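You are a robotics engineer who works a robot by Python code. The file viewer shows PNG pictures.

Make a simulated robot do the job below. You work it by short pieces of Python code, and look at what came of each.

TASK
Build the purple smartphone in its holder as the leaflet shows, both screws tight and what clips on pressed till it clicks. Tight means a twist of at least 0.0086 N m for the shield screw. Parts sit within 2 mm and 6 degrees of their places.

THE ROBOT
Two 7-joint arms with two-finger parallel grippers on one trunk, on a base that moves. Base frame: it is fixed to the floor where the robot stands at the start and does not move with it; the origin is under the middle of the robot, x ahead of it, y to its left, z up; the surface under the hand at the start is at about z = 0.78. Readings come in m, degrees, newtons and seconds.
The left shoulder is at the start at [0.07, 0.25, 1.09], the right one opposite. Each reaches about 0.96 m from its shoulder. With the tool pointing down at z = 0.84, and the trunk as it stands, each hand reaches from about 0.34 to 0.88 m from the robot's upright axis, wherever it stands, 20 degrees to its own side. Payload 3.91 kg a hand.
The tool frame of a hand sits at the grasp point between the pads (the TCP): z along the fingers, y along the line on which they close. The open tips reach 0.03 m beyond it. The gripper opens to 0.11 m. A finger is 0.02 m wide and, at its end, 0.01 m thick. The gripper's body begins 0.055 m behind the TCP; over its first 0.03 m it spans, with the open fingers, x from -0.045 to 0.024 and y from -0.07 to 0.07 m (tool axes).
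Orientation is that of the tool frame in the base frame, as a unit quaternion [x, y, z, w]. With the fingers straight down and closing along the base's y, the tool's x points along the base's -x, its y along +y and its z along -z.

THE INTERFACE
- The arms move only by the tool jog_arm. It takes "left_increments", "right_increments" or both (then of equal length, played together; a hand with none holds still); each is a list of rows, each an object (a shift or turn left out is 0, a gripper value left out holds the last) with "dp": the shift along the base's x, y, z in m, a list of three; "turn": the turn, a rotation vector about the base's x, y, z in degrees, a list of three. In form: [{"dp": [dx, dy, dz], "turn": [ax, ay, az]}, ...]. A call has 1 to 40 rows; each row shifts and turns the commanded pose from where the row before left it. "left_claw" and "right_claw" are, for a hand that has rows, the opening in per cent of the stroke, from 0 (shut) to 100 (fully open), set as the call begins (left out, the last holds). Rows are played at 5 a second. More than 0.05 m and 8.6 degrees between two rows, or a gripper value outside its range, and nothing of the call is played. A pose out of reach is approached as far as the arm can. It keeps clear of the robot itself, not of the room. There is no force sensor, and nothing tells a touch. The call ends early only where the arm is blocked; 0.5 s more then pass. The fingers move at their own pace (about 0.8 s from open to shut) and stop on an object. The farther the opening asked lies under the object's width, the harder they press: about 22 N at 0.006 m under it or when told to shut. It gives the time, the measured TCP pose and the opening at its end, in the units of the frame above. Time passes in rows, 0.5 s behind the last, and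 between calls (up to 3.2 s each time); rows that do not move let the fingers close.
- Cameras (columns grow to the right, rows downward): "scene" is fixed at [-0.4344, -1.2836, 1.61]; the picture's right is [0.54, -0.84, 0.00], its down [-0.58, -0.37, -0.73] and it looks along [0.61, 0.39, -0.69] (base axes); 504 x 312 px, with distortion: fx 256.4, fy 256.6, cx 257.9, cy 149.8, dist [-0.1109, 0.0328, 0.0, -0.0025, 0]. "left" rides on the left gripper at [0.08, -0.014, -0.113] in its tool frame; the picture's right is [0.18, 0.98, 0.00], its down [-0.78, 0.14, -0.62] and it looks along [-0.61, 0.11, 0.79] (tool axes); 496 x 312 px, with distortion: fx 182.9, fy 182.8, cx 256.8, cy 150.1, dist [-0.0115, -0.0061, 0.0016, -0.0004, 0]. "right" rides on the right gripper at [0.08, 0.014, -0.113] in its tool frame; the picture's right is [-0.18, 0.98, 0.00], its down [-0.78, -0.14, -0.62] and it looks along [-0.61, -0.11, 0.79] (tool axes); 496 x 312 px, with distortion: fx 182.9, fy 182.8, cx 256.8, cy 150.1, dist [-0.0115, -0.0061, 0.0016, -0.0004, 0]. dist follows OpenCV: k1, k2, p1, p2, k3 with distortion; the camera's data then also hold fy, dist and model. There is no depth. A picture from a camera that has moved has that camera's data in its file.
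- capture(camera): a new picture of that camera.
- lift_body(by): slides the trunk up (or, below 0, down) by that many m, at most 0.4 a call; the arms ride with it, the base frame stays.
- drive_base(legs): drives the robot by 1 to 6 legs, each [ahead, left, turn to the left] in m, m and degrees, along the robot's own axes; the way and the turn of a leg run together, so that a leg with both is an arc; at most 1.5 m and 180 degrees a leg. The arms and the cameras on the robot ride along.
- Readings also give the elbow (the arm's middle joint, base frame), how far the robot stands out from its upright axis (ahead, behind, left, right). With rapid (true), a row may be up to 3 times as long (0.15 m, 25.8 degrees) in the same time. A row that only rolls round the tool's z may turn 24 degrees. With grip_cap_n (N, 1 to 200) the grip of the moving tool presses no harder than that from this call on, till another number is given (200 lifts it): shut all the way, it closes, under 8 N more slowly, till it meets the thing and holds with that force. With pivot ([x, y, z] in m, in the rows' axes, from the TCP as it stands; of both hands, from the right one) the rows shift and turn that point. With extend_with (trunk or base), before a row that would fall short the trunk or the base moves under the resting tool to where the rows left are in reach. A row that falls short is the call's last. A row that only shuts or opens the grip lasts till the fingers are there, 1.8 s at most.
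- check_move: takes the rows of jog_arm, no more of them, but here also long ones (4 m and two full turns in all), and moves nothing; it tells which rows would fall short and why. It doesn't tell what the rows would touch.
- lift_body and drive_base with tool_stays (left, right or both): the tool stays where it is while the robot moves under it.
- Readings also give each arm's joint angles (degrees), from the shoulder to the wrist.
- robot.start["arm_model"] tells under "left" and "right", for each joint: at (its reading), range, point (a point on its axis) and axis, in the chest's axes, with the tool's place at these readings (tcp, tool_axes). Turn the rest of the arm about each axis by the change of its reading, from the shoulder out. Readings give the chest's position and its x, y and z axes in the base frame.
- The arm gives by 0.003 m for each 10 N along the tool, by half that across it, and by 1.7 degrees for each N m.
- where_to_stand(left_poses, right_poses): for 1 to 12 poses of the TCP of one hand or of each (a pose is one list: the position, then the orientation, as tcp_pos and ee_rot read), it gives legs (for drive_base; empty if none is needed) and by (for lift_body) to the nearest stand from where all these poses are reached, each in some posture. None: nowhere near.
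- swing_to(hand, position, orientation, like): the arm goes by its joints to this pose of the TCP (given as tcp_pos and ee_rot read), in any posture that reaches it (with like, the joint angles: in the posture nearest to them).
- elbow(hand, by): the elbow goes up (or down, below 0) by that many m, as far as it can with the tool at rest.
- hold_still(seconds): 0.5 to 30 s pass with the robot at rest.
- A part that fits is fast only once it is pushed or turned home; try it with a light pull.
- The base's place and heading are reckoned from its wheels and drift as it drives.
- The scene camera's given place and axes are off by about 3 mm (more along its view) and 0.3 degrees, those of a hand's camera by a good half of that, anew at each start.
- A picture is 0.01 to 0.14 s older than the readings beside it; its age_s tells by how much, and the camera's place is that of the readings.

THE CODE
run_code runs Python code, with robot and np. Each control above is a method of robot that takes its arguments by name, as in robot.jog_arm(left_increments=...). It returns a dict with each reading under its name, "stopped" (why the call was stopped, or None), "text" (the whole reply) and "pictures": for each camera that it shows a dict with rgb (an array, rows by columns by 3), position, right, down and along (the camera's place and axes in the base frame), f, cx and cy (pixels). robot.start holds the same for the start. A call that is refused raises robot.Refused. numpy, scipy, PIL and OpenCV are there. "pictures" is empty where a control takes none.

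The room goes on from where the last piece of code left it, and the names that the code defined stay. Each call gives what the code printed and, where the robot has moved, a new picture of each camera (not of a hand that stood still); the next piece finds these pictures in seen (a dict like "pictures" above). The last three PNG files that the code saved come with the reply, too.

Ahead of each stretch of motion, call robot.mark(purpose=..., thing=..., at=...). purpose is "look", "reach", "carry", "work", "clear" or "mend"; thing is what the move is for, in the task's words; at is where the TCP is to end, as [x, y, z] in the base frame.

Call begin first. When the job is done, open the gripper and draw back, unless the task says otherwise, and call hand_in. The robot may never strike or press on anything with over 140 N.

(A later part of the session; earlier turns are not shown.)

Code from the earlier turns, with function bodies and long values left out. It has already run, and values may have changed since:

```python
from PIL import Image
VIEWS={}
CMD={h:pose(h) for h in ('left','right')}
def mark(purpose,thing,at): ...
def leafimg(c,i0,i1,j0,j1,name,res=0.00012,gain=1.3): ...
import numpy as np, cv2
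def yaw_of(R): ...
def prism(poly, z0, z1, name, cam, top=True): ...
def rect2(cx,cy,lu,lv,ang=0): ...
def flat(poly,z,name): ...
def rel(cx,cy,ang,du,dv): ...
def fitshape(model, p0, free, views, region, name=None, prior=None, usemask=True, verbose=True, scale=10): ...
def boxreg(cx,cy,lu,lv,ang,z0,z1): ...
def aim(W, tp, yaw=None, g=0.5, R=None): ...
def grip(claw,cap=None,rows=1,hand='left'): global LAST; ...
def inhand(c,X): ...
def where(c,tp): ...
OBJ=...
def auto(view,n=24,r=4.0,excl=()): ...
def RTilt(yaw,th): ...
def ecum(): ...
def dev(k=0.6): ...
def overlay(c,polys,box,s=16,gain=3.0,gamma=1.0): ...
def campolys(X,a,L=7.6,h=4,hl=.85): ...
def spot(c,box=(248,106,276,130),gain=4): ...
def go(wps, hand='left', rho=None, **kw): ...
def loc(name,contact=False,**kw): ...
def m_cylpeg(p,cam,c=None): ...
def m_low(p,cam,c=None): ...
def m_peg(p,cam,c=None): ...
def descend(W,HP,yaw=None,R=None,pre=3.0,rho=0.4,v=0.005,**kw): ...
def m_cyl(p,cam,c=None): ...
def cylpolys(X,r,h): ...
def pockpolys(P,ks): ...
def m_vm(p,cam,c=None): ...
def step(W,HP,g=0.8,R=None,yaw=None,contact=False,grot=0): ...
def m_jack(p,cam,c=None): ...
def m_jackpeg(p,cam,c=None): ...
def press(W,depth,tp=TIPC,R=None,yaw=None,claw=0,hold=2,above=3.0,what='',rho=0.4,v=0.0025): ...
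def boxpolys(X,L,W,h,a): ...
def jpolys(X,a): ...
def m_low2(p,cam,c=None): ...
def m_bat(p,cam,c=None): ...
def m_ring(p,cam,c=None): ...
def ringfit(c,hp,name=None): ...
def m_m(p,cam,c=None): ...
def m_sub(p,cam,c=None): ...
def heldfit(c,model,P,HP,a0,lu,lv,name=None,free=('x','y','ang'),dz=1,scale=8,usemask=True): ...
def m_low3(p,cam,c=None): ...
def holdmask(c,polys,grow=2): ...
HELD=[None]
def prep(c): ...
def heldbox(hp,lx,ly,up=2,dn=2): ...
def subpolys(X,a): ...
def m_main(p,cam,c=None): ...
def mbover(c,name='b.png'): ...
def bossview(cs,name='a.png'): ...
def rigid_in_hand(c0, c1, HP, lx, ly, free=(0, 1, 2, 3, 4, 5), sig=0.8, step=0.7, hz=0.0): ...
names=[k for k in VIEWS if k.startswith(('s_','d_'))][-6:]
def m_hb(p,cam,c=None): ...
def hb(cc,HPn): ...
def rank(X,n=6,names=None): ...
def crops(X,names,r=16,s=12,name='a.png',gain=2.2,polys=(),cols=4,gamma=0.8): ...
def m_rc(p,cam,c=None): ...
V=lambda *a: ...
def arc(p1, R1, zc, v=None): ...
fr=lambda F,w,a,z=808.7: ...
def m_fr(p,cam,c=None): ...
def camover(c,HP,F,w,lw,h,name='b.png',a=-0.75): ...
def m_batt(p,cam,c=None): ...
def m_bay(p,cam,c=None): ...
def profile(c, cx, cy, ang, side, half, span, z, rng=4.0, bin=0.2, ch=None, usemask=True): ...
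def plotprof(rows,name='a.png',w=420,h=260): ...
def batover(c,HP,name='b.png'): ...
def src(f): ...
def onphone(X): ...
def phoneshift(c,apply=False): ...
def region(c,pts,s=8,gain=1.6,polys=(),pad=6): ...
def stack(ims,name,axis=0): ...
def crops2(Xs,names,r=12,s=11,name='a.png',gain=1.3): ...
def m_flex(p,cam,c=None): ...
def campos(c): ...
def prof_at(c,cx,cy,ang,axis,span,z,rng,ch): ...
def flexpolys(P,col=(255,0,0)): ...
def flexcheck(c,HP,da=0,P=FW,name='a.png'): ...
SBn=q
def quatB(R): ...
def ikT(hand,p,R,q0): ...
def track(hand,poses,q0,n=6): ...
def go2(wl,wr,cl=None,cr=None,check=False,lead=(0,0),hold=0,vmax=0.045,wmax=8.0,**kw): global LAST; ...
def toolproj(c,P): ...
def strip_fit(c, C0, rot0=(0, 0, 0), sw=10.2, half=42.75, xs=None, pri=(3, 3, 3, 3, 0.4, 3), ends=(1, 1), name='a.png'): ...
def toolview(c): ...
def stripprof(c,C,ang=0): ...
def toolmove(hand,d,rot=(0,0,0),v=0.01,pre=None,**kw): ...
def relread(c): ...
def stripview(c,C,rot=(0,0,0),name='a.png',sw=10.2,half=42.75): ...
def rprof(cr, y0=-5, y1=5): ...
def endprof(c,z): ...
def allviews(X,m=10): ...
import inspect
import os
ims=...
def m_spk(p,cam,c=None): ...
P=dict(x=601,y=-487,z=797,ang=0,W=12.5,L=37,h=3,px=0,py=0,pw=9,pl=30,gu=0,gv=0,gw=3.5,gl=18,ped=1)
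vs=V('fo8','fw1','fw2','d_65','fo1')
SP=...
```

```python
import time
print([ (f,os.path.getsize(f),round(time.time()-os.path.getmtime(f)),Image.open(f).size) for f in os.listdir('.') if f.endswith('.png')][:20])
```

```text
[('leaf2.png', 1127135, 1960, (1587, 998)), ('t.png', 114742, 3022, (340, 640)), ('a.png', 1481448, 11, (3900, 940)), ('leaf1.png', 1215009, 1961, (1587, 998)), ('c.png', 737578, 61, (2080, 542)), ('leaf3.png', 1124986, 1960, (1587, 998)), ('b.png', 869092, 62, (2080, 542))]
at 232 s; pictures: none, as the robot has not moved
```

View /workdir/runs/start0/a.png

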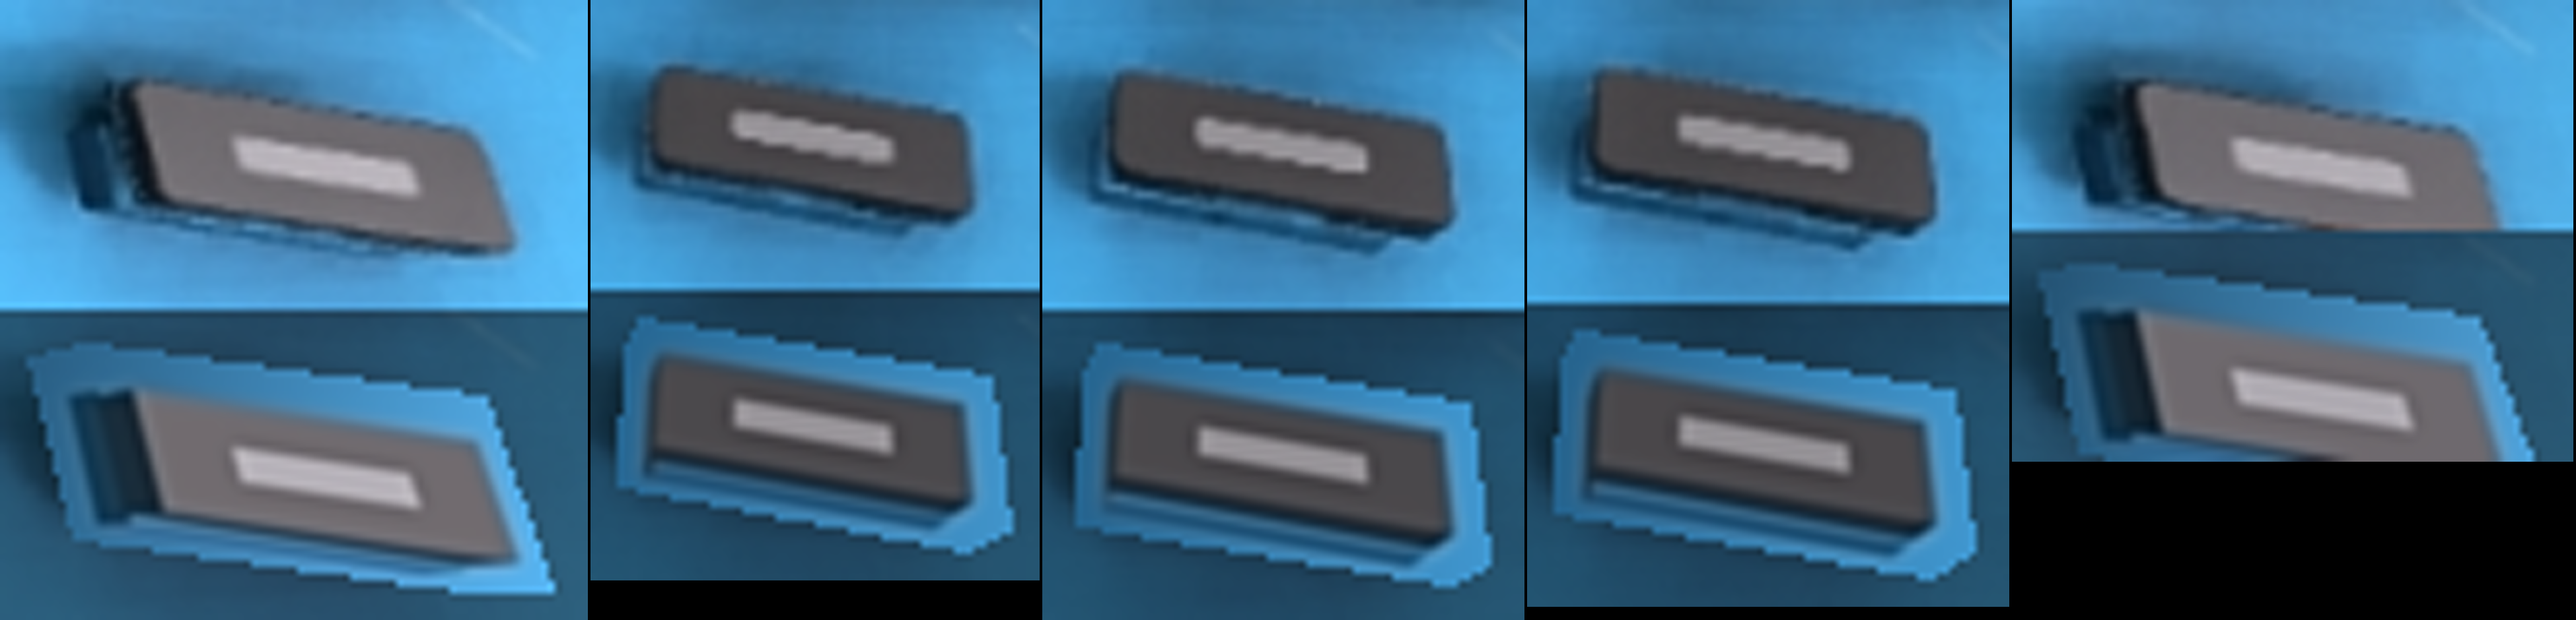

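```python
auto('fo10',excl=('spk',))
HPs=np.array([0,0.2,31.2-2.0])
p,R=aim([599.9,-486.1,799.6+9],HPs,yaw=-0.7)
mark('reach','speaker',p-[0,0,0.009])
w=arc(p,R,0.850); go(w,claw=42,grip_cap_n=200,rho=0.4)
c=loc('sp1',ba=1)
SP=fitshape(m_spk,SP|dict(h=4.5),['x','y','z','ang','W','L','h','pw','pl','gu','gv','gw','gl'],V('fo8','fw2','sp1'),boxreg(600,-486,18,44,0,787,800),'a.png',scale=7)
```

```text
auto {'batt': 5, 'phone': 10, 'shield': 5, 'deco': 4}
t=233.9 p [ 0.5988 -0.485   0.8369] err mm [-1.1  1.2 -0.9] deg [-0.12  0.13  0.02] gap 0.0461 q [82.8, 16.6, -92.8, 116.1, -98.6, 88.4, -81.2]
Traceback (most recent call last):
  File "code215", line 6, in <module>
    c=loc('sp1',ba=1)
  File "code62", line 19, in loc
    c=_loc(name,**kw); e=(c['p']-CT[0])*1e3; m=np.median(OFFS[-14:],0); STATE['contact']=contact
  File "code27", line 6, in loc
    BA(VN,verbose=ba>1)
    ~~^^^^^^^^^^^^^^^^^
TypeError: unsupported operand type(s) for /: 'float' and 'dict'
at 234 s; pictures: scene, left
```

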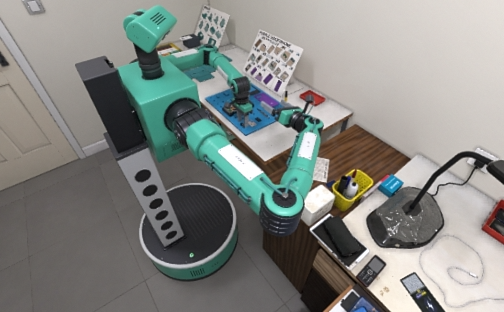

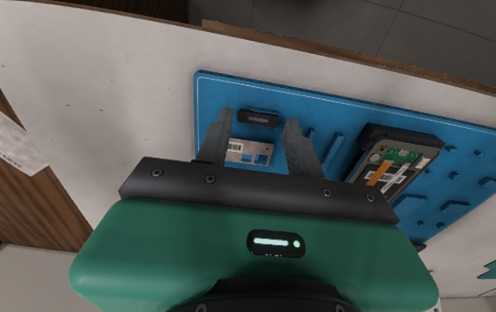

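```python
SPK=dict(SP)
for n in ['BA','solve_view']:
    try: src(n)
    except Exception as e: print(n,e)
for k,f in list(globals().items()):
    if callable(f) and hasattr(f,'__code__'):
        def names(co):
            s=set(co.co_names)
            for cc in co.co_consts:
                if hasattr(cc,'co_names'): s|=names(cc)
            return s
        ns=names(f.__code__)
        if ns&{'SP','P','vs','w','p','R','c','HPs','ims','n'}: print(k,f.__code__.co_filename,ns&{'SP','P','vs','w','p','R','c','HPs','ims','n'})
import linecache
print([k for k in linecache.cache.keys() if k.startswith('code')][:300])
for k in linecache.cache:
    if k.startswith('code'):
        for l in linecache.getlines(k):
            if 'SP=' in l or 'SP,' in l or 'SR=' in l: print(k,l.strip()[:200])
```

```text
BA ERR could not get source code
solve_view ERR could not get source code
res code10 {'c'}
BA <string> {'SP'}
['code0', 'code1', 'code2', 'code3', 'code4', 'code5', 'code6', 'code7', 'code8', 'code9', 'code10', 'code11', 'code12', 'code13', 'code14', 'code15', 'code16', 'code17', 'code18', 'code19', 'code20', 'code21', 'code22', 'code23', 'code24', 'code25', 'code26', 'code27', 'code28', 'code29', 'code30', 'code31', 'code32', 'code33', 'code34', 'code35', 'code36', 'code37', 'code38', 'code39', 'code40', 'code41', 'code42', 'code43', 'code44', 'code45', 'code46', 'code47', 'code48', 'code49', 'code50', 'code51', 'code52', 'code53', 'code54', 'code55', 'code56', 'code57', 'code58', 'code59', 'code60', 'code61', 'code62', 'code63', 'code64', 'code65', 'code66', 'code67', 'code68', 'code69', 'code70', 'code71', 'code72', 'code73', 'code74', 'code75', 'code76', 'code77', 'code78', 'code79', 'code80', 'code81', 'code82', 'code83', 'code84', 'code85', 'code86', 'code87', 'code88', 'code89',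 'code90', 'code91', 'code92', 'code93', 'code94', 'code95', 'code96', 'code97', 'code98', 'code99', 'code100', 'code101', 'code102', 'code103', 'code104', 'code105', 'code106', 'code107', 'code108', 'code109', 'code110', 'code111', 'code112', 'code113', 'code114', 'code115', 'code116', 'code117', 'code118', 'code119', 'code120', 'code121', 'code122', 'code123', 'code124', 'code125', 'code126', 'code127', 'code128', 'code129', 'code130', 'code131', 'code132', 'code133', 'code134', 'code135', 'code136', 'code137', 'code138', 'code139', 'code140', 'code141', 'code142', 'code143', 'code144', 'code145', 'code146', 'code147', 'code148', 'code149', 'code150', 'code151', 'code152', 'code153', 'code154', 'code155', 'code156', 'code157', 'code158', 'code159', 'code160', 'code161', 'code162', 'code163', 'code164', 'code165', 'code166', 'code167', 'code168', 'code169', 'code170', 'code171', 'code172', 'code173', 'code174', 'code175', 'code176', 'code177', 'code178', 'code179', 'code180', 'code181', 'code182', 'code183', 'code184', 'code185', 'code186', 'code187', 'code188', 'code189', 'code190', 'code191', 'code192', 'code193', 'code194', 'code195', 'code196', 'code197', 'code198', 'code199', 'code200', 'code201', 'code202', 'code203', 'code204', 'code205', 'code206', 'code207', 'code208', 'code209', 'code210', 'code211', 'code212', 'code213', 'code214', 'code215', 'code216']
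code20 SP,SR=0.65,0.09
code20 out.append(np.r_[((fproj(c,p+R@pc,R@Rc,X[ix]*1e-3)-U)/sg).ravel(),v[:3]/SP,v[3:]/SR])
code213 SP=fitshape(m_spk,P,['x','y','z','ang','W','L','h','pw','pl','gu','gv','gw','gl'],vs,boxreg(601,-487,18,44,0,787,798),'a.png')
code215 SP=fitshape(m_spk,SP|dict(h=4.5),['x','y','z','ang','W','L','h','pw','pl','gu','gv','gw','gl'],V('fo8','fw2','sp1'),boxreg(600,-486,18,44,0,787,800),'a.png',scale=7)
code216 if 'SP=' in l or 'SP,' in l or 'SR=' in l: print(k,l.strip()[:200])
at 234 s; pictures: none, as the robot has not moved
```

```python
SP=0.65
import dis
used=set()
def gl(co):
    s={i.argval for i in dis.get_instructions(co) if i.opname=='LOAD_GLOBAL'}
    for cc in co.co_consts:
        if hasattr(cc,'co_names'): s|=gl(cc)
    return s
for k,f in list(globals().items()):
    if callable(f) and hasattr(f,'__code__') and (f.__code__.co_filename.startswith('code') or f.__code__.co_filename=='<string>'): used|=gl(f.__code__)
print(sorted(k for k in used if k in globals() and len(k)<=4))
c=loc('sp1',ba=1)
SPK=fitshape(m_spk,SPK|dict(h=4.5),['x','y','z','ang','W','L','h','pw','pl','gu','gv','gw','gl'],V('fo8','fw2','sp1'),boxreg(600,-486,18,44,0,787,800),'a.png',scale=7)
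stack([region(c,[[590,-510,797],[612,-510,797],[590,-464,787],[612,-464,797]],s=20,gain=2.5)],'b.png')
```

```text
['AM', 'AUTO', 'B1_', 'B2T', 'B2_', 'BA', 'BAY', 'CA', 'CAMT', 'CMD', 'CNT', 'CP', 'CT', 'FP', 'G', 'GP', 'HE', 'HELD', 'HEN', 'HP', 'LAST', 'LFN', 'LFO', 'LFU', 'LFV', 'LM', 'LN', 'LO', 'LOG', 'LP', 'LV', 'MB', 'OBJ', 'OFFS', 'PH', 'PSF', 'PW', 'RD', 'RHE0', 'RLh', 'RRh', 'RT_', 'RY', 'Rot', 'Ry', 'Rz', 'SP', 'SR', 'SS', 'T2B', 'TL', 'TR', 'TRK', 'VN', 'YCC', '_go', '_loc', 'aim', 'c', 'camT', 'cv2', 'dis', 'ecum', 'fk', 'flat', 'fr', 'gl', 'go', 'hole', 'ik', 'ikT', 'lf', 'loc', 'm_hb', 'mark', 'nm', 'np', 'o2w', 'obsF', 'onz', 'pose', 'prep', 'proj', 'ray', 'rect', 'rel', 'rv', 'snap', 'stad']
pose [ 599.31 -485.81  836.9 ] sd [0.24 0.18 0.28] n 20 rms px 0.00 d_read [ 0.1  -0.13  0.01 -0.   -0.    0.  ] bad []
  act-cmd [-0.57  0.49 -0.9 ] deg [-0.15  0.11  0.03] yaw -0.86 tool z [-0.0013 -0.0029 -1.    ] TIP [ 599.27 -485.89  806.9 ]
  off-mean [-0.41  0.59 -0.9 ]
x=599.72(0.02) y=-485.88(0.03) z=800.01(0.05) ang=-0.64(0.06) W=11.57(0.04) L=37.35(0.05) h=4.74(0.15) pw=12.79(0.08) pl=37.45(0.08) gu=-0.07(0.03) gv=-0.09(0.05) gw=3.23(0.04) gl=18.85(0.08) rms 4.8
at 234 s; pictures: a.png, b.png
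```

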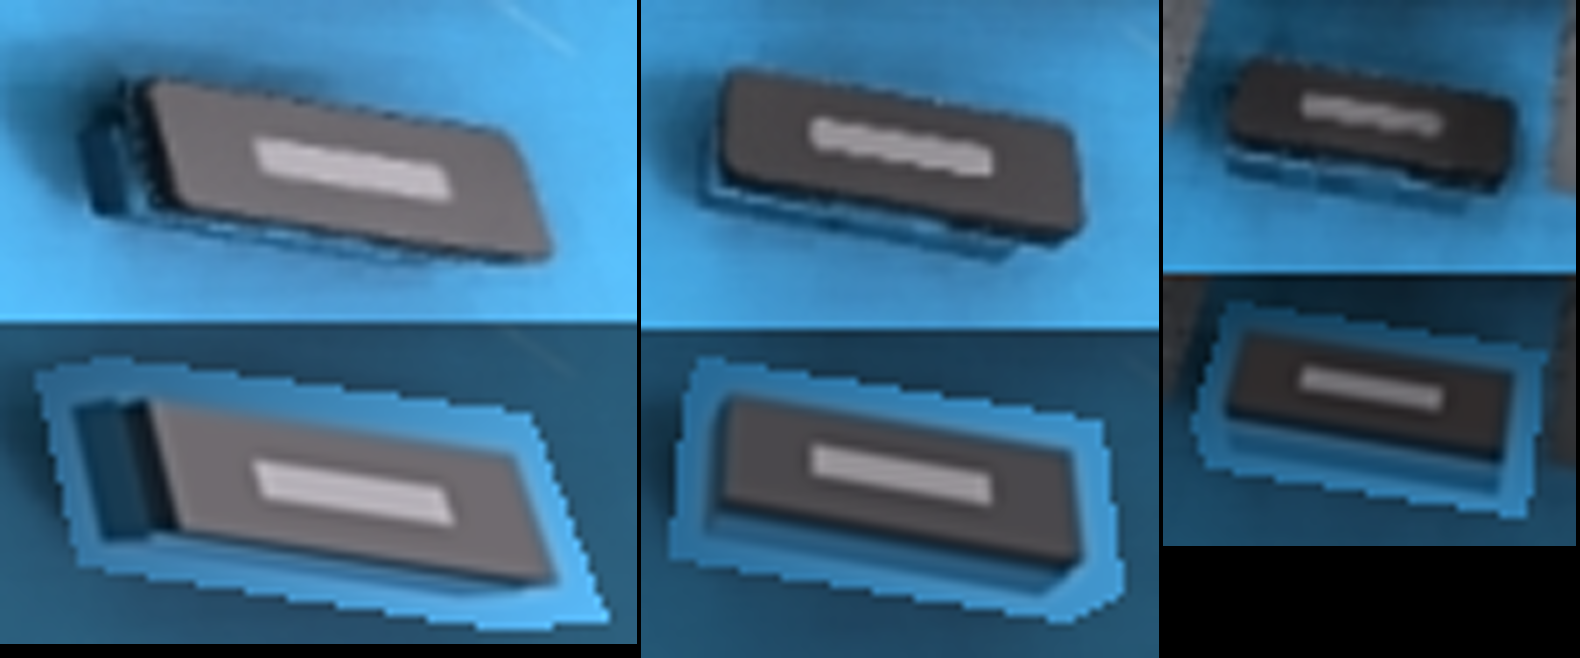

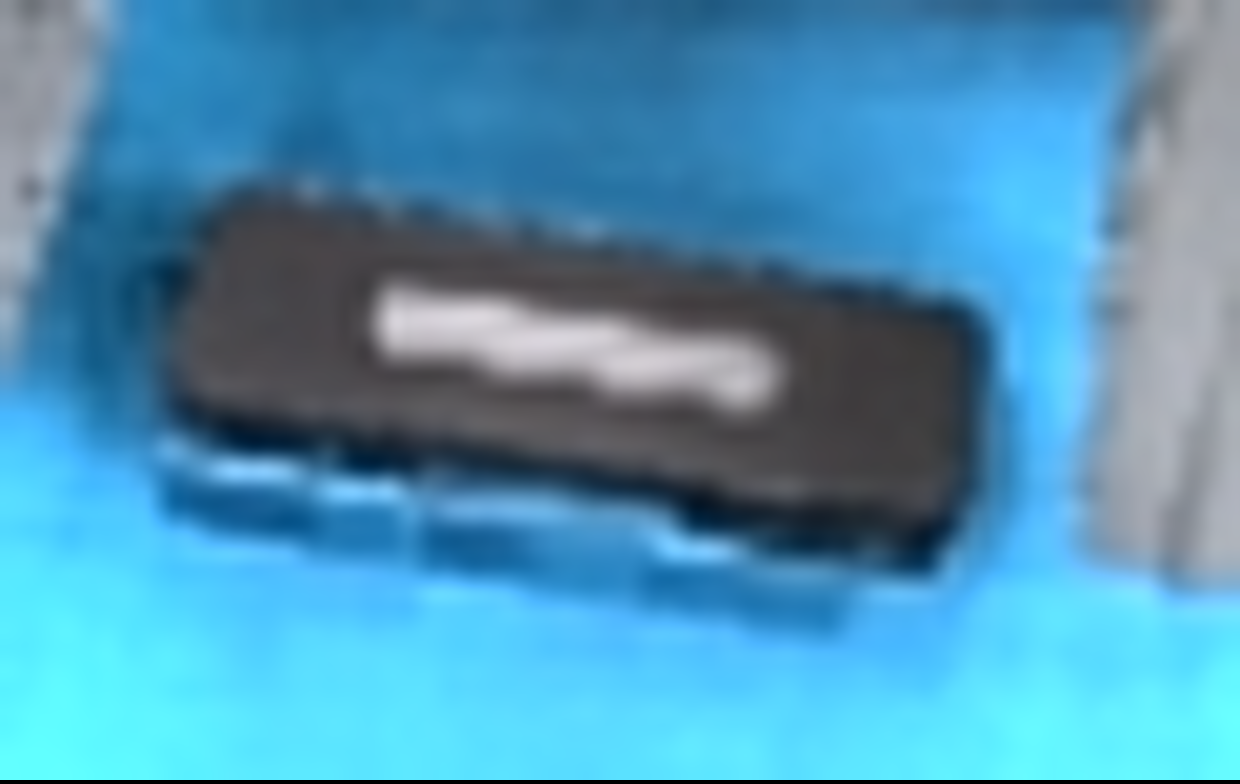

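```python
OBJ['spk']=[593,606,-505,-467,800]
auto('sp1',excl=('spk',))
HPs=np.array([0,0.2,31.2-2.2])
Wsp=np.array([SPK['x'],SPK['y'],SPK['z']])
c=descend(Wsp,HPs,yaw=-0.65)
```

```text
auto {'batt': 3, 'shield': 4, 'phone': 10}
pose [ 601.42 -486.2   827.61] sd [0.21 0.14 0.25] n 18 rms px 0.16 d_read [-0.62  0.03 -0.53 -0.02 -0.    0.01] bad []
  act-cmd [ 1.69 -0.16 -1.41] deg [-0.09  0.02  0.42] yaw -0.34 tool z [-0.001  -0.0031 -1.    ] TIP [ 601.39 -486.29  797.61]
  off-mean [ 1.65 -0.05 -1.7 ]
   -> point [ 601.39 -486.09  798.61] err [ 1.67 -0.21 -1.41] in tool [-1.67 -0.19  1.41] gap 0.0461
at 235 s; pictures: scene, left
```

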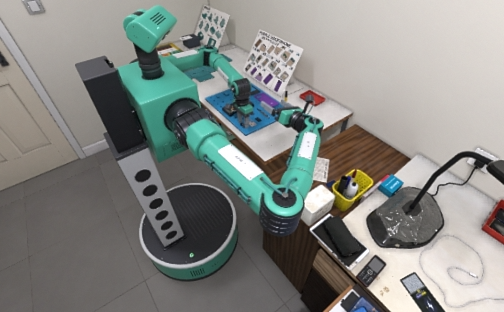

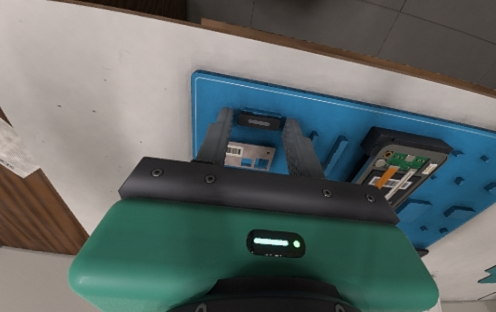

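```python
c=step(Wsp,HPs,g=0.7)
q=fitshape(m_spk,SPK,['x','y','ang'],[c],boxreg(600,-486,16,36,0,795,800),'a.png',scale=7)
print(inhand(c,[q['x'],q['y'],q['z']]))
```

```text
pose [ 599.25 -486.55  829.5 ] sd [0.21 0.15 0.25] n 18 rms px 0.16 d_read [-0.62 -0.06 -0.19 -0.03 -0.01  0.03] bad []
  act-cmd [-1.   -0.5   0.48] deg [ 0.01 -0.14 -0.02] yaw -0.36 tool z [ 0.0013 -0.003  -1.    ] TIP [ 599.29 -486.64  799.5 ]
  off-mean [ 0.65 -0.39 -0.88]
   -> point [ 599.29 -486.44  800.5 ] err [-0.43 -0.56  0.48] gap 0.0461
x=599.77(0.03) y=-485.99(0.06) ang=-0.62(0.18) rms 3.1
[-0.4686369   0.64993543 29.48062104]
at 236 s; pictures: scene, a.png
```

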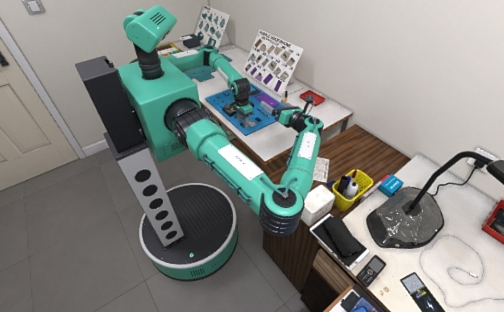

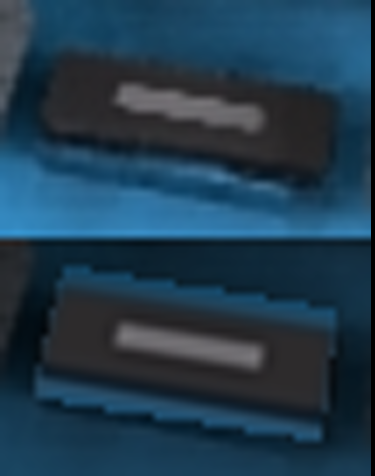

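```python
grip(0,8)
c0=loc('sp2',n=4)
HPs=inhand(c0,[q['x'],q['y'],q['z']]); print(HPs)
HELD[0]=heldbox(HPs,13,38,2,6); OBJ.pop('spk')
mark('carry','speaker',np.array([611.4,-333,841.5])*1e-3)
p,R=CMD['left']
go([(p+[0,0,0.004],None,0.006),(p+[0,0,0.014],None,0.012)],quiet=True)
c1=loc('sp3')
rigid_in_hand(c0,c1,HPs,10,32,free=(0,1,2,5))
stack([region(cc,[where(cc,HPs+[a,b,d]) for a in(-8,8) for b in(-22,22) for d in(0,7)],s=16,gain=2.5) for cc in (c0,c1)],'a.png')
```

```text
t=236.8 gap 0.0377 None
pose [ 599.05 -485.91  830.08] sd [0.22 0.16 0.25] n 17 rms px 0.16 d_read [ 0.18 -0.34  0.23 -0.03 -0.01  0.02] bad []
  act-cmd [-0.21  0.64  0.58] deg [-0.19  0.01 -0.04] yaw -0.39 tool z [ 0.0011 -0.0062 -1.    ] TIP [ 599.08 -486.1   800.08]
  off-mean [ 0.44  0.41 -0.17]
[-0.68368903  0.1162885  30.06532682]
pose [ 598.53 -485.85  844.09] sd [0.22 0.17 0.27] n 17 rms px 0.12 d_read [ 0.4  -0.23 -0.28 -0.04 -0.01  0.03] bad []
  act-cmd [-0.52  0.06  0.01] deg [ 0.06 -0.02 -0.06] yaw -0.45 tool z [ 0.0015 -0.0053 -1.    ] TIP [ 598.57 -486.01  814.09]
  off-mean [-0.07  0.47 -0.01]
shift [-0.77  0.21  1.43] turn [0.  0.  0.3] sd [0.28 0.08 0.49 0.14] rms 0.57
at 238 s; pictures: scene, left, a.png
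```

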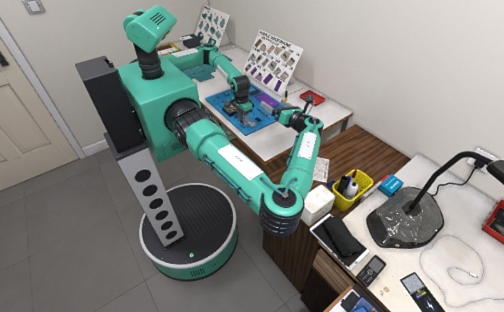

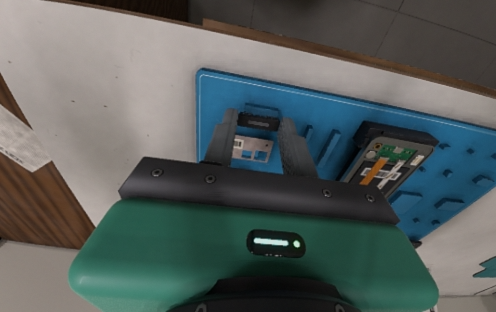

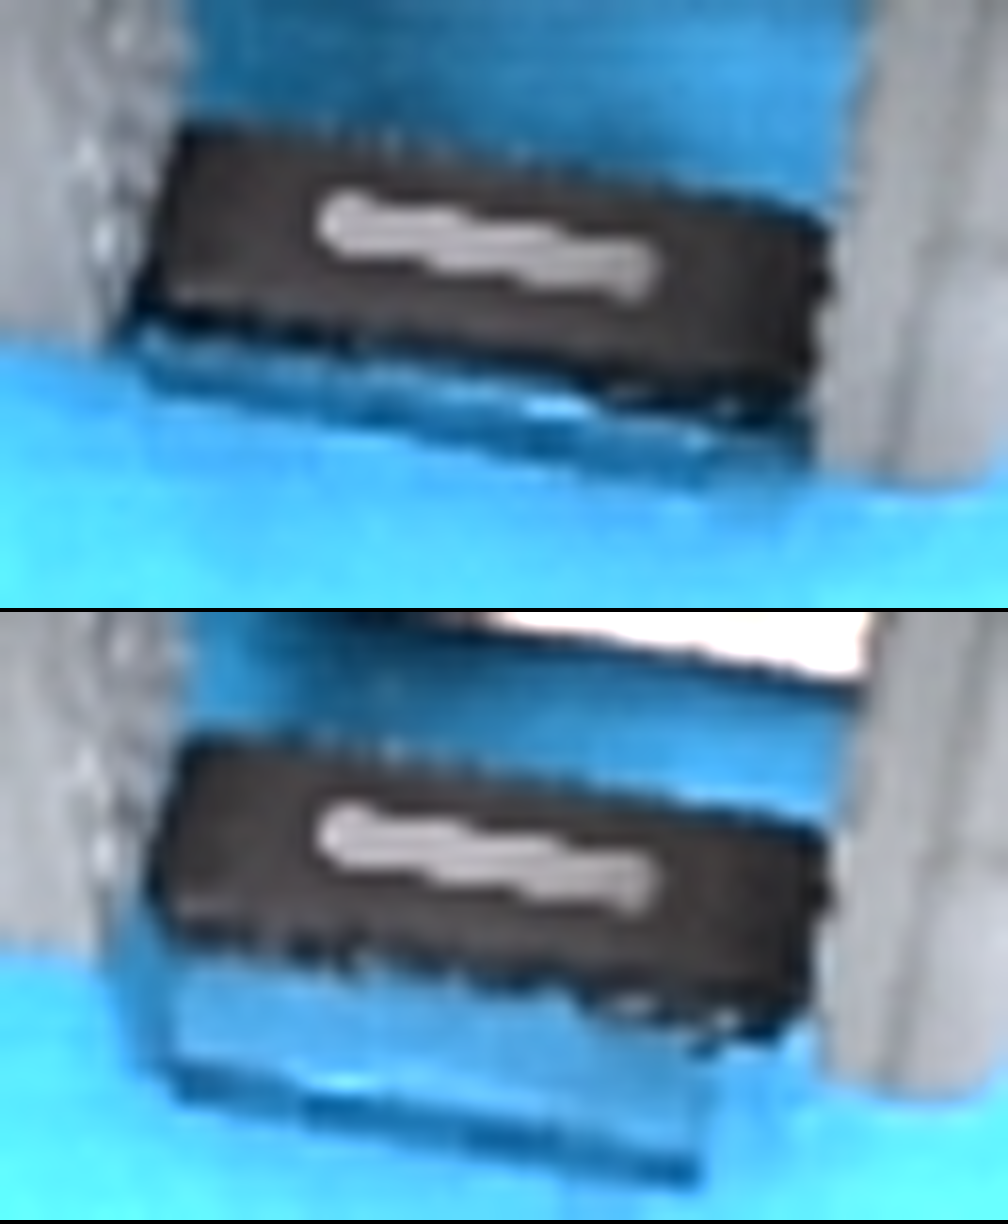

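```python
Ws=np.array([611.4,-333.0,812.0])
p,R=aim(Ws+[0,0,10],HPs,yaw=-1.05+(-0.39+0.62))
w=arc(p,R,0.8535); go(w,rho=0.4)
c=loc('sp4',ba=1)
print(SBn)
stack([region(c,[[596,-372,808],[596,-296,808],[640,-372,808],[640,-296,808]],s=12,gain=2.2)],'a.png')
```

```text
t=239.4 p [ 0.6087 -0.331   0.8538] err mm [-2.   2.1  1.7] deg [ 0.26  0.06 -0.23] gap 0.0374 q [84.4, 41.0, -92.3, 127.8, -97.1, 88.0, -94.1]
pose [ 608.24 -330.75  853.55] sd [0.33 0.28 0.42] n 10 rms px 0.22 d_read [-0.76  0.74 -0.37 -0.    0.01 -0.03] bad []
  act-cmd [-2.45  2.28  1.49] deg [ 0.32  0.05 -0.25] yaw -0.89 tool z [-0.0002  0.0029 -1.    ] TIP [ 608.24 -330.67  823.55]
  off-mean [-2.47  2.42  1.49]
{'x': np.float64(615.1440886991479), 'y': np.float64(-332.89703604855), 'z': 806.75, 'h': 1.3, 'W': np.float64(19.928198006180356), 'L': np.float64(39.139425365264515), 'ang': np.float64(-1.196791024380695), 'k': 0.6, 'k2': 0.8, 'cu': np.float64(6.465703829983112), 'c1v': np.float64(10.641377423884956), 'c2v': np.float64(-11.32280731717899), 'cw': np.float64(3.7992279005634457), 'c1l': np.float64(7.8601295435866625), 'c2l': np.float64(11.019826712871318), 'ch': np.float64(1.2905180641124425), 'uu': np.float64(-6.129854035645153), 'uw': np.float64(6.922612484592332), 'ul': np.float64(8.076609347696046), 'uh': np.float64(1.4138466904513554), 'ped': 0}
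at 239 s; pictures: scene, left, a.png
```

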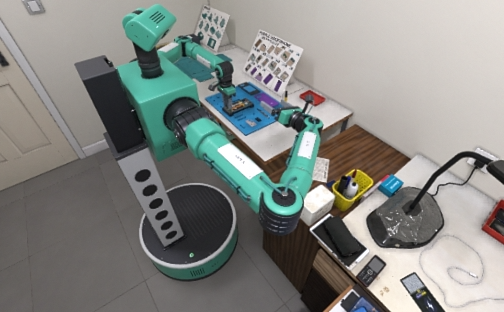

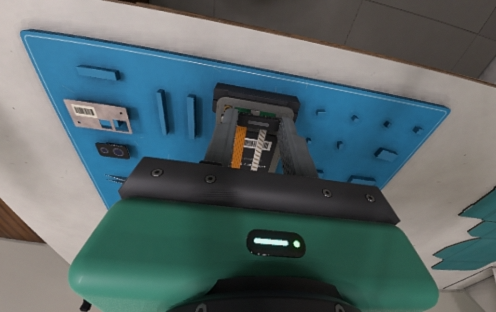

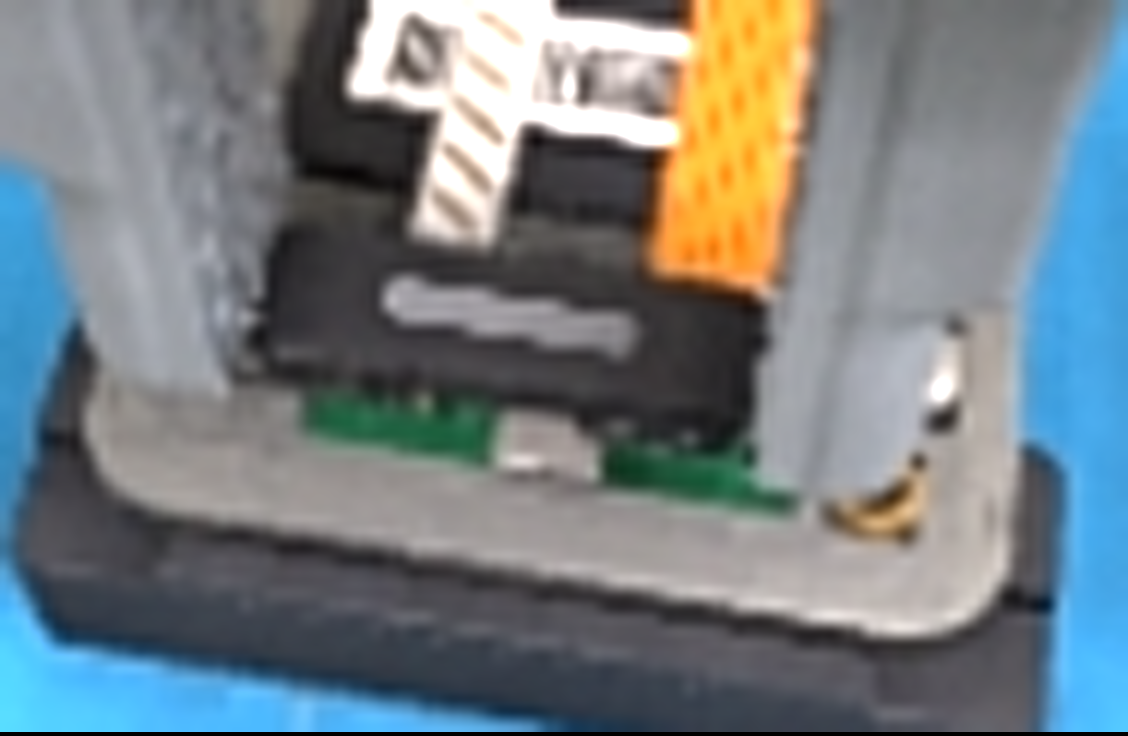

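```python
c=VIEWS['sp4']
def m_subnear(p,cam,c=None):
    a=p['ang']; x,y=p['x'],p['y']
    o=flat(rect2(x,y,p['W']+3,p['L']+3,a),p['z'],'gr')
    o+=prism(rect2(*rel(x,y,a,SBn['uu'],0),SBn['uw'],SBn['ul'],a),p['z'],p['z']+SBn['uh'],'usb',cam)
    for du,dv,lu,lv in((-p['W']/2-p['k']-4,0,8,p['L']+16),(0,p['L']/2+p['k2']+4,p['W']+2,8),(0,-p['L']/2-p['k2']-4,p['W']+2,8)):
        o+=flat(rect2(*rel(x,y,a,du,dv),lu,lv,a),808.2,'deck')
    return o
SB0=dict(SBn)|dict(x=614.75,y=-333.0,ang=-1.06)
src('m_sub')
try:
    q1=fitshape(m_sub,SB0,['x','y','ang'],[c],boxreg(605.5,-333,7,46,-1,806.8,808),'a.png',scale=12)
    q2=fitshape(m_sub,SB0,['x','y','ang'],[VIEWS['fo10']],boxreg(605.5,-333,7,46,-1,806.8,808),'b.png',scale=12)
except Exception as e: print(e)
h,da=heldfit(c,m_spk,SPK|dict(h=5),HPs,0,15,33,'c.png',usemask=False,scale=12)
```

```text
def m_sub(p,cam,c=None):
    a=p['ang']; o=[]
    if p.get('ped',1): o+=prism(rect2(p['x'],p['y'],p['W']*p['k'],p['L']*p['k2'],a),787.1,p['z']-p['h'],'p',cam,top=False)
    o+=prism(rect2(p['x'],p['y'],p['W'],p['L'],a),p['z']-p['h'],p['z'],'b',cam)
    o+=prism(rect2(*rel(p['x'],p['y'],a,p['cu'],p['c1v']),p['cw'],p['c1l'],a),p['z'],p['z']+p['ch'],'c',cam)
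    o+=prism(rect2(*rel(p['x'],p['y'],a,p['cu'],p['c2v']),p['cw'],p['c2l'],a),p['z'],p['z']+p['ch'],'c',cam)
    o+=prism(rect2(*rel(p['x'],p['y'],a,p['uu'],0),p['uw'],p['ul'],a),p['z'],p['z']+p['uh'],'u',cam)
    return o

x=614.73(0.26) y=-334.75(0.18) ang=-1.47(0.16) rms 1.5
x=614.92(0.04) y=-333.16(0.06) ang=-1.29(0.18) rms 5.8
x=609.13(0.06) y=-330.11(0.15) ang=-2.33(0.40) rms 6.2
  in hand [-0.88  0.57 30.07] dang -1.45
at 239 s; pictures: a.png, b.png, c.png
```

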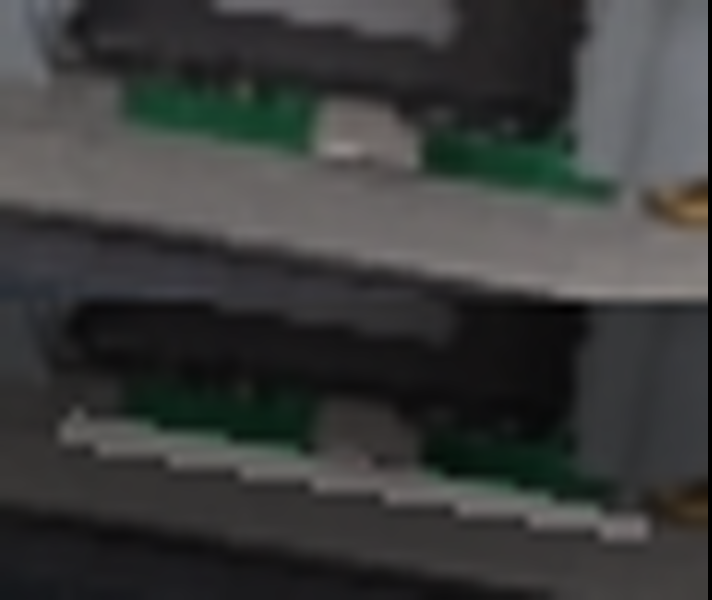

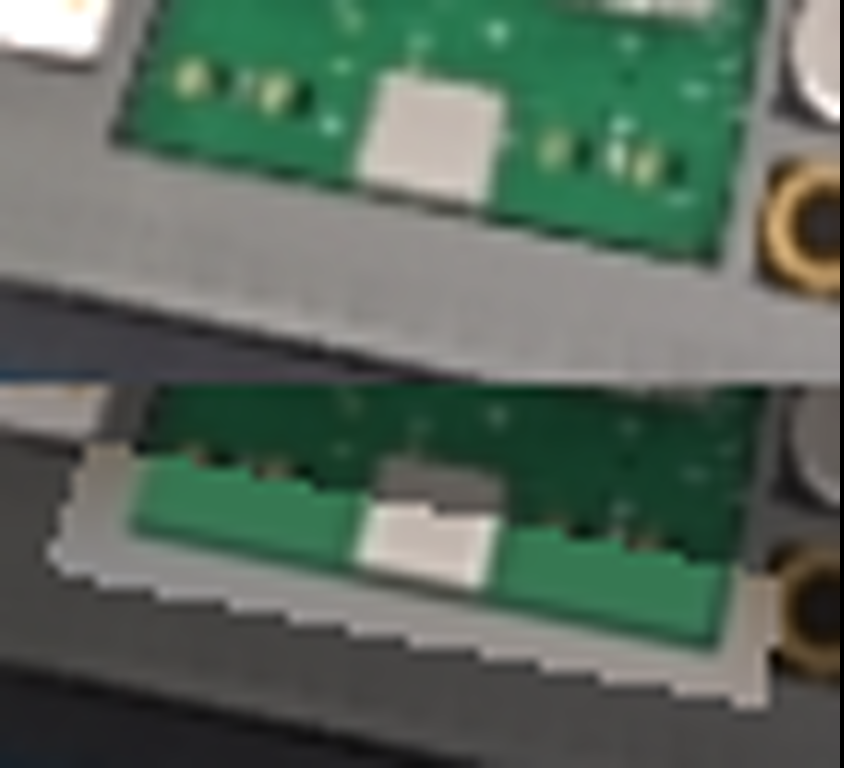

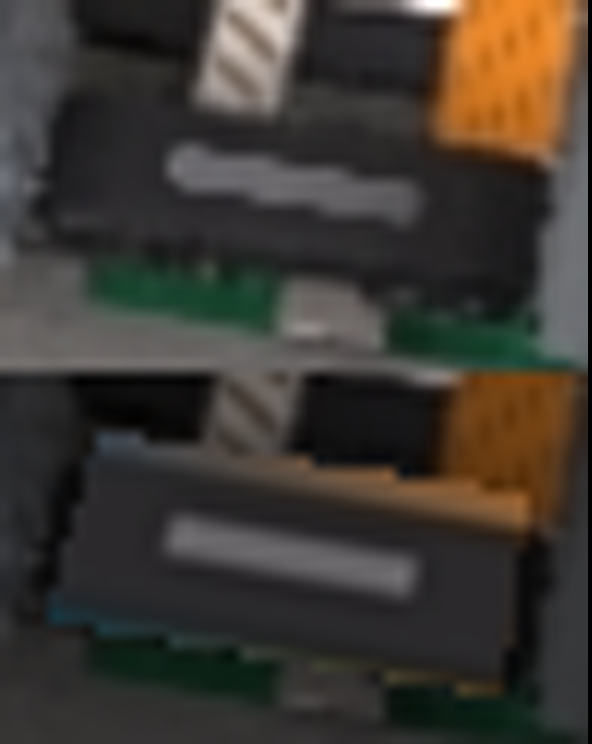

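```python
c=VIEWS['sp4']
q1=fitshape(m_sub,SB0,['x','y','ang'],[c],boxreg(605.8,-331,6.5,40,-1,807,808),'a.png',scale=12,usemask=False)
def m_gr(p,cam,c=None): return flat(rect2(p['x'],p['y'],p['gw'],p['gl'],p['ang']),p['z'],'g')
for k in ('sp1','sp2','sp3','sp4'):
    if k=='sp1': 
        q=fitshape(m_gr,SPK,['x','y','ang'],[VIEWS[k]],boxreg(SPK['x'],SPK['y'],8,26,0,800,800),None,usemask=False)
    else: heldfit(VIEWS[k],m_gr,SPK,HPs,0,8,26,None,usemask=False,dz=0)
h,da=heldfit(VIEWS['sp3'],m_spk,SPK|dict(h=5),HPs,0,16,33,'c.png',free=('x','y','ang','h'),usemask=False,scale=12)
X=where(c,HPs)
stack([region(c,[[596,-372,808],[596,-296,808],[630,-372,808],[630,-296,808]],s=14,gain=2.4,polys=[(np.c_[rect2(q1['x'],q1['y'],q1['W'],q1['L'],q1['ang']),np.full(4,806.75)],(255,255,0))]+boxpolys(X,11.55,37.35,5,-1.1))],'b.png')
```

```text
x=614.92(0.09) y=-333.74(0.14) ang=-1.30(0.38) rms 4.6
x=599.81(0.03) y=-485.93(0.07) ang=-0.65(0.28) rms 2.4
x=599.91(0.03) y=-485.66(0.06) ang=-0.53(0.27) rms 2.4
  in hand [-0.82  0.45 30.06] dang -0.13
x=599.39(0.03) y=-485.63(0.06) ang=-0.88(0.32) rms 2.6
  in hand [-0.81  0.39 30.06] dang -0.43
x=609.06(0.03) y=-330.27(0.06) ang=-1.36(0.28) rms 2.3
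  in hand [-0.82  0.41 30.07] dang -0.48
x=599.41(0.03) y=-485.48(0.06) ang=-1.16(0.25) h=5.19(0.20) rms 3.3
  in hand [-0.83  0.54 30.06] dang -0.71
at 239 s; pictures: a.png, c.png, b.png
```

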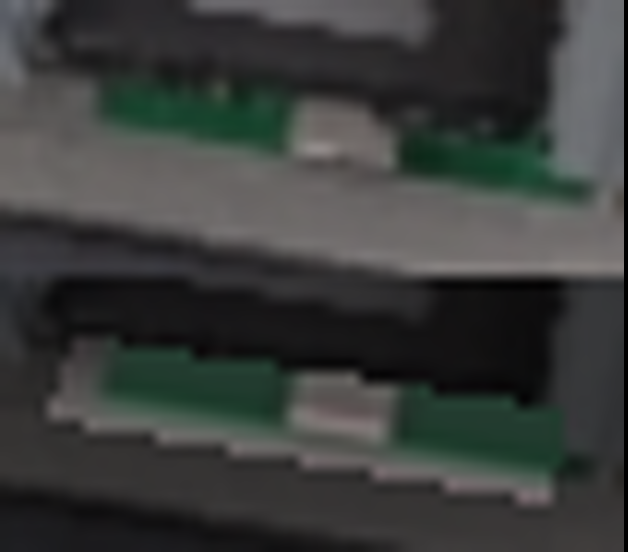

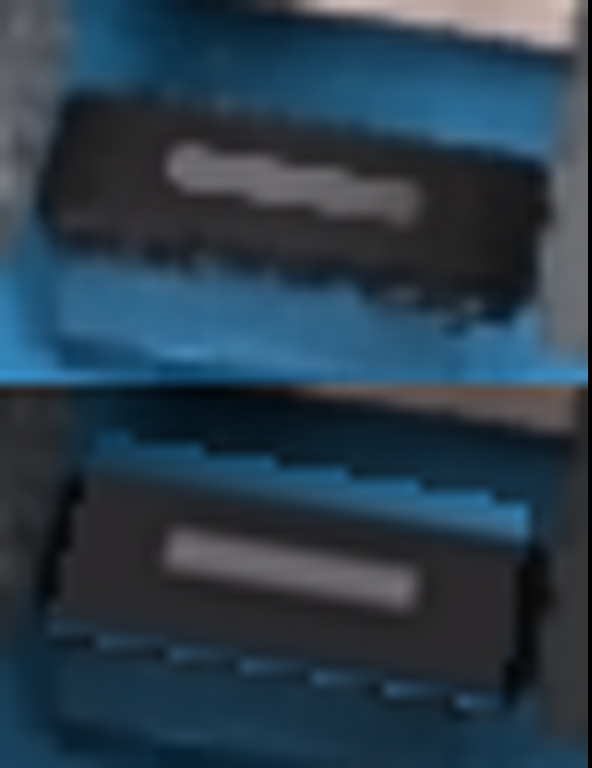

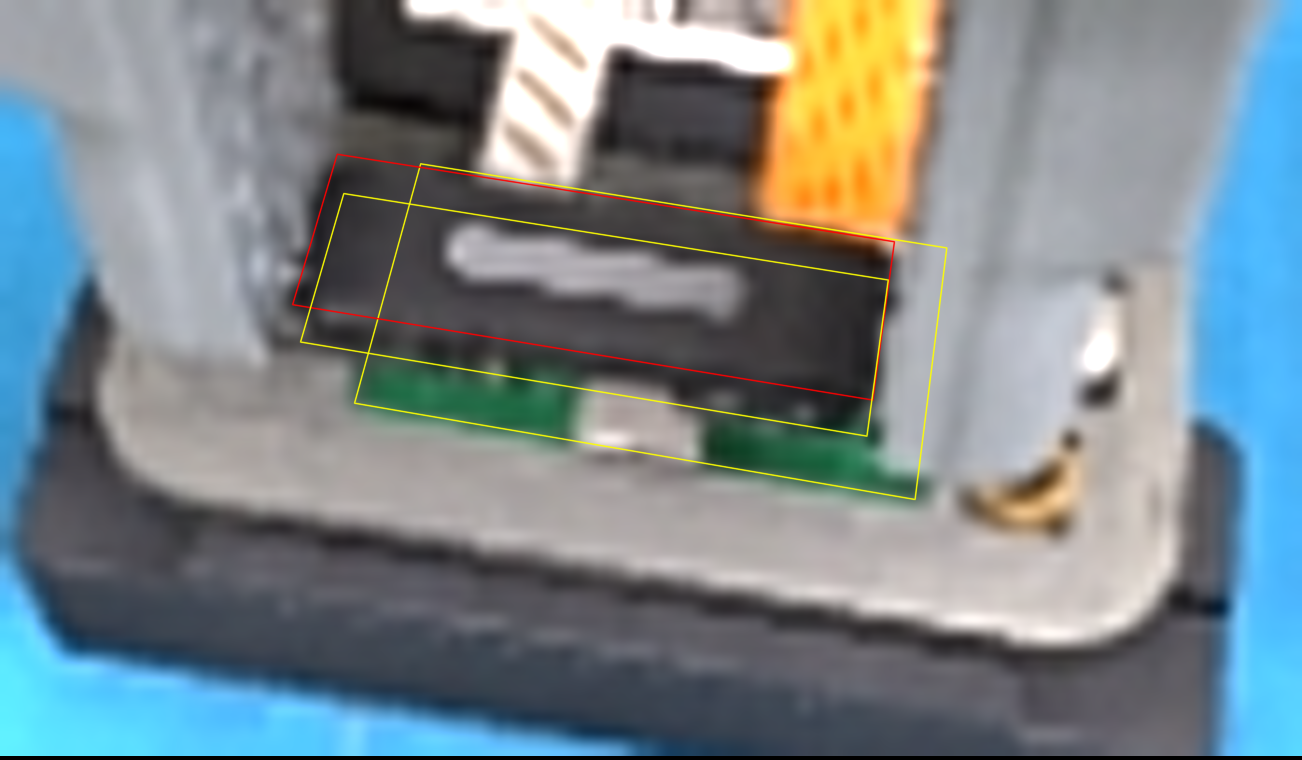

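```python
auto('sp4')
HPs=np.array([-0.85,0.45,30.06]); HELD[0]=heldbox(HPs,12.5,38,0.5,5.5)
Ws=np.r_[rel(614.92,-333.9,-1.15,-3.35,0),811.95]; print(Ws)
c=descend(Ws+[0,0,4.5],HPs,yaw=-1.15+0.4)
```

```text
auto {'batt': 5, 'shield': 5, 'phone': 3}
[ 611.57067476 -333.83276571  811.95      ]
pose [ 609.47 -333.91  847.41] sd [0.18 0.13 0.24] n 16 rms px 0.18 d_read [-0.66  0.79 -0.94 -0.01 -0.01  0.09] bad []
  act-cmd [-1.25  0.4   0.9 ] deg [ 0.27 -0.02  0.02] yaw -0.80 tool z [ 0.0003  0.0061 -1.    ] TIP [ 609.48 -333.73  817.41]
  off-mean [-1.85  1.    1.5 ]
   -> point [ 610.33 -333.29  817.35] err [-1.24  0.54  0.9 ] in tool [ 1.24  0.53 -0.9 ] gap 0.0374
at 240 s; pictures: scene, left
```

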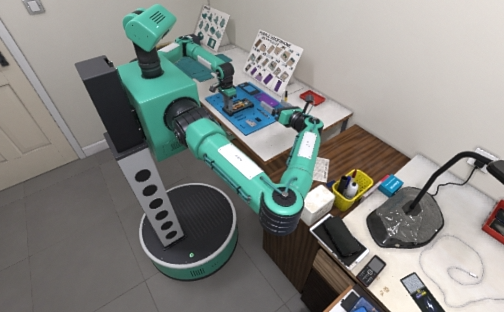

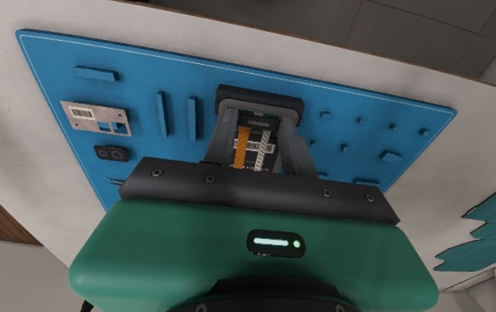

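```python
c=step(Ws+[0,0,2.2],HPs,g=0.8)
def showsp(c):
    X=where(c,HPs)
    stack([region(c,[[598,-366,808],[598,-300,808],[630,-366,808],[630,-300,808]],s=14,gain=2.6,polys=[(np.c_[rect2(614.92,-333.9,19.93,39.14,-1.15),np.full(4,806.75)],(0,255,255))]+boxpolys(X,11.55,37.35,5.2,yaw_of(c['R'])-0.4)),region(c,[[598,-366,808],[598,-300,808],[630,-366,808],[630,-300,808]],s=14,gain=2.6)],'b.png')
showsp(c); heldfit(c,m_gr,SPK,HPs,0,8,26,None,usemask=False,dz=0)
```

```text
pose [ 611.38 -335.02  843.59] sd [0.17 0.13 0.24] n 14 rms px 0.21 d_read [-1.28  1.25 -0.05 -0.    0.01  0.01] bad [('scrC', [-0.9, 0.0])]
  act-cmd [ 0.92 -0.67 -0.61] deg [0.03 0.1  0.01] yaw -0.79 tool z [-0.0014  0.0066 -1.    ] TIP [ 611.34 -334.82  813.59]
  off-mean [-0.93  0.23  0.88]
   -> point [ 612.19 -334.38  813.54] err [ 0.62 -0.55 -0.61] gap 0.0374
x=612.15(0.03) y=-334.39(0.06) ang=-1.31(0.27) rms 2.5
  in hand [-0.81  0.44 30.06] dang -0.52
at 241 s; pictures: scene, left, b.png
```

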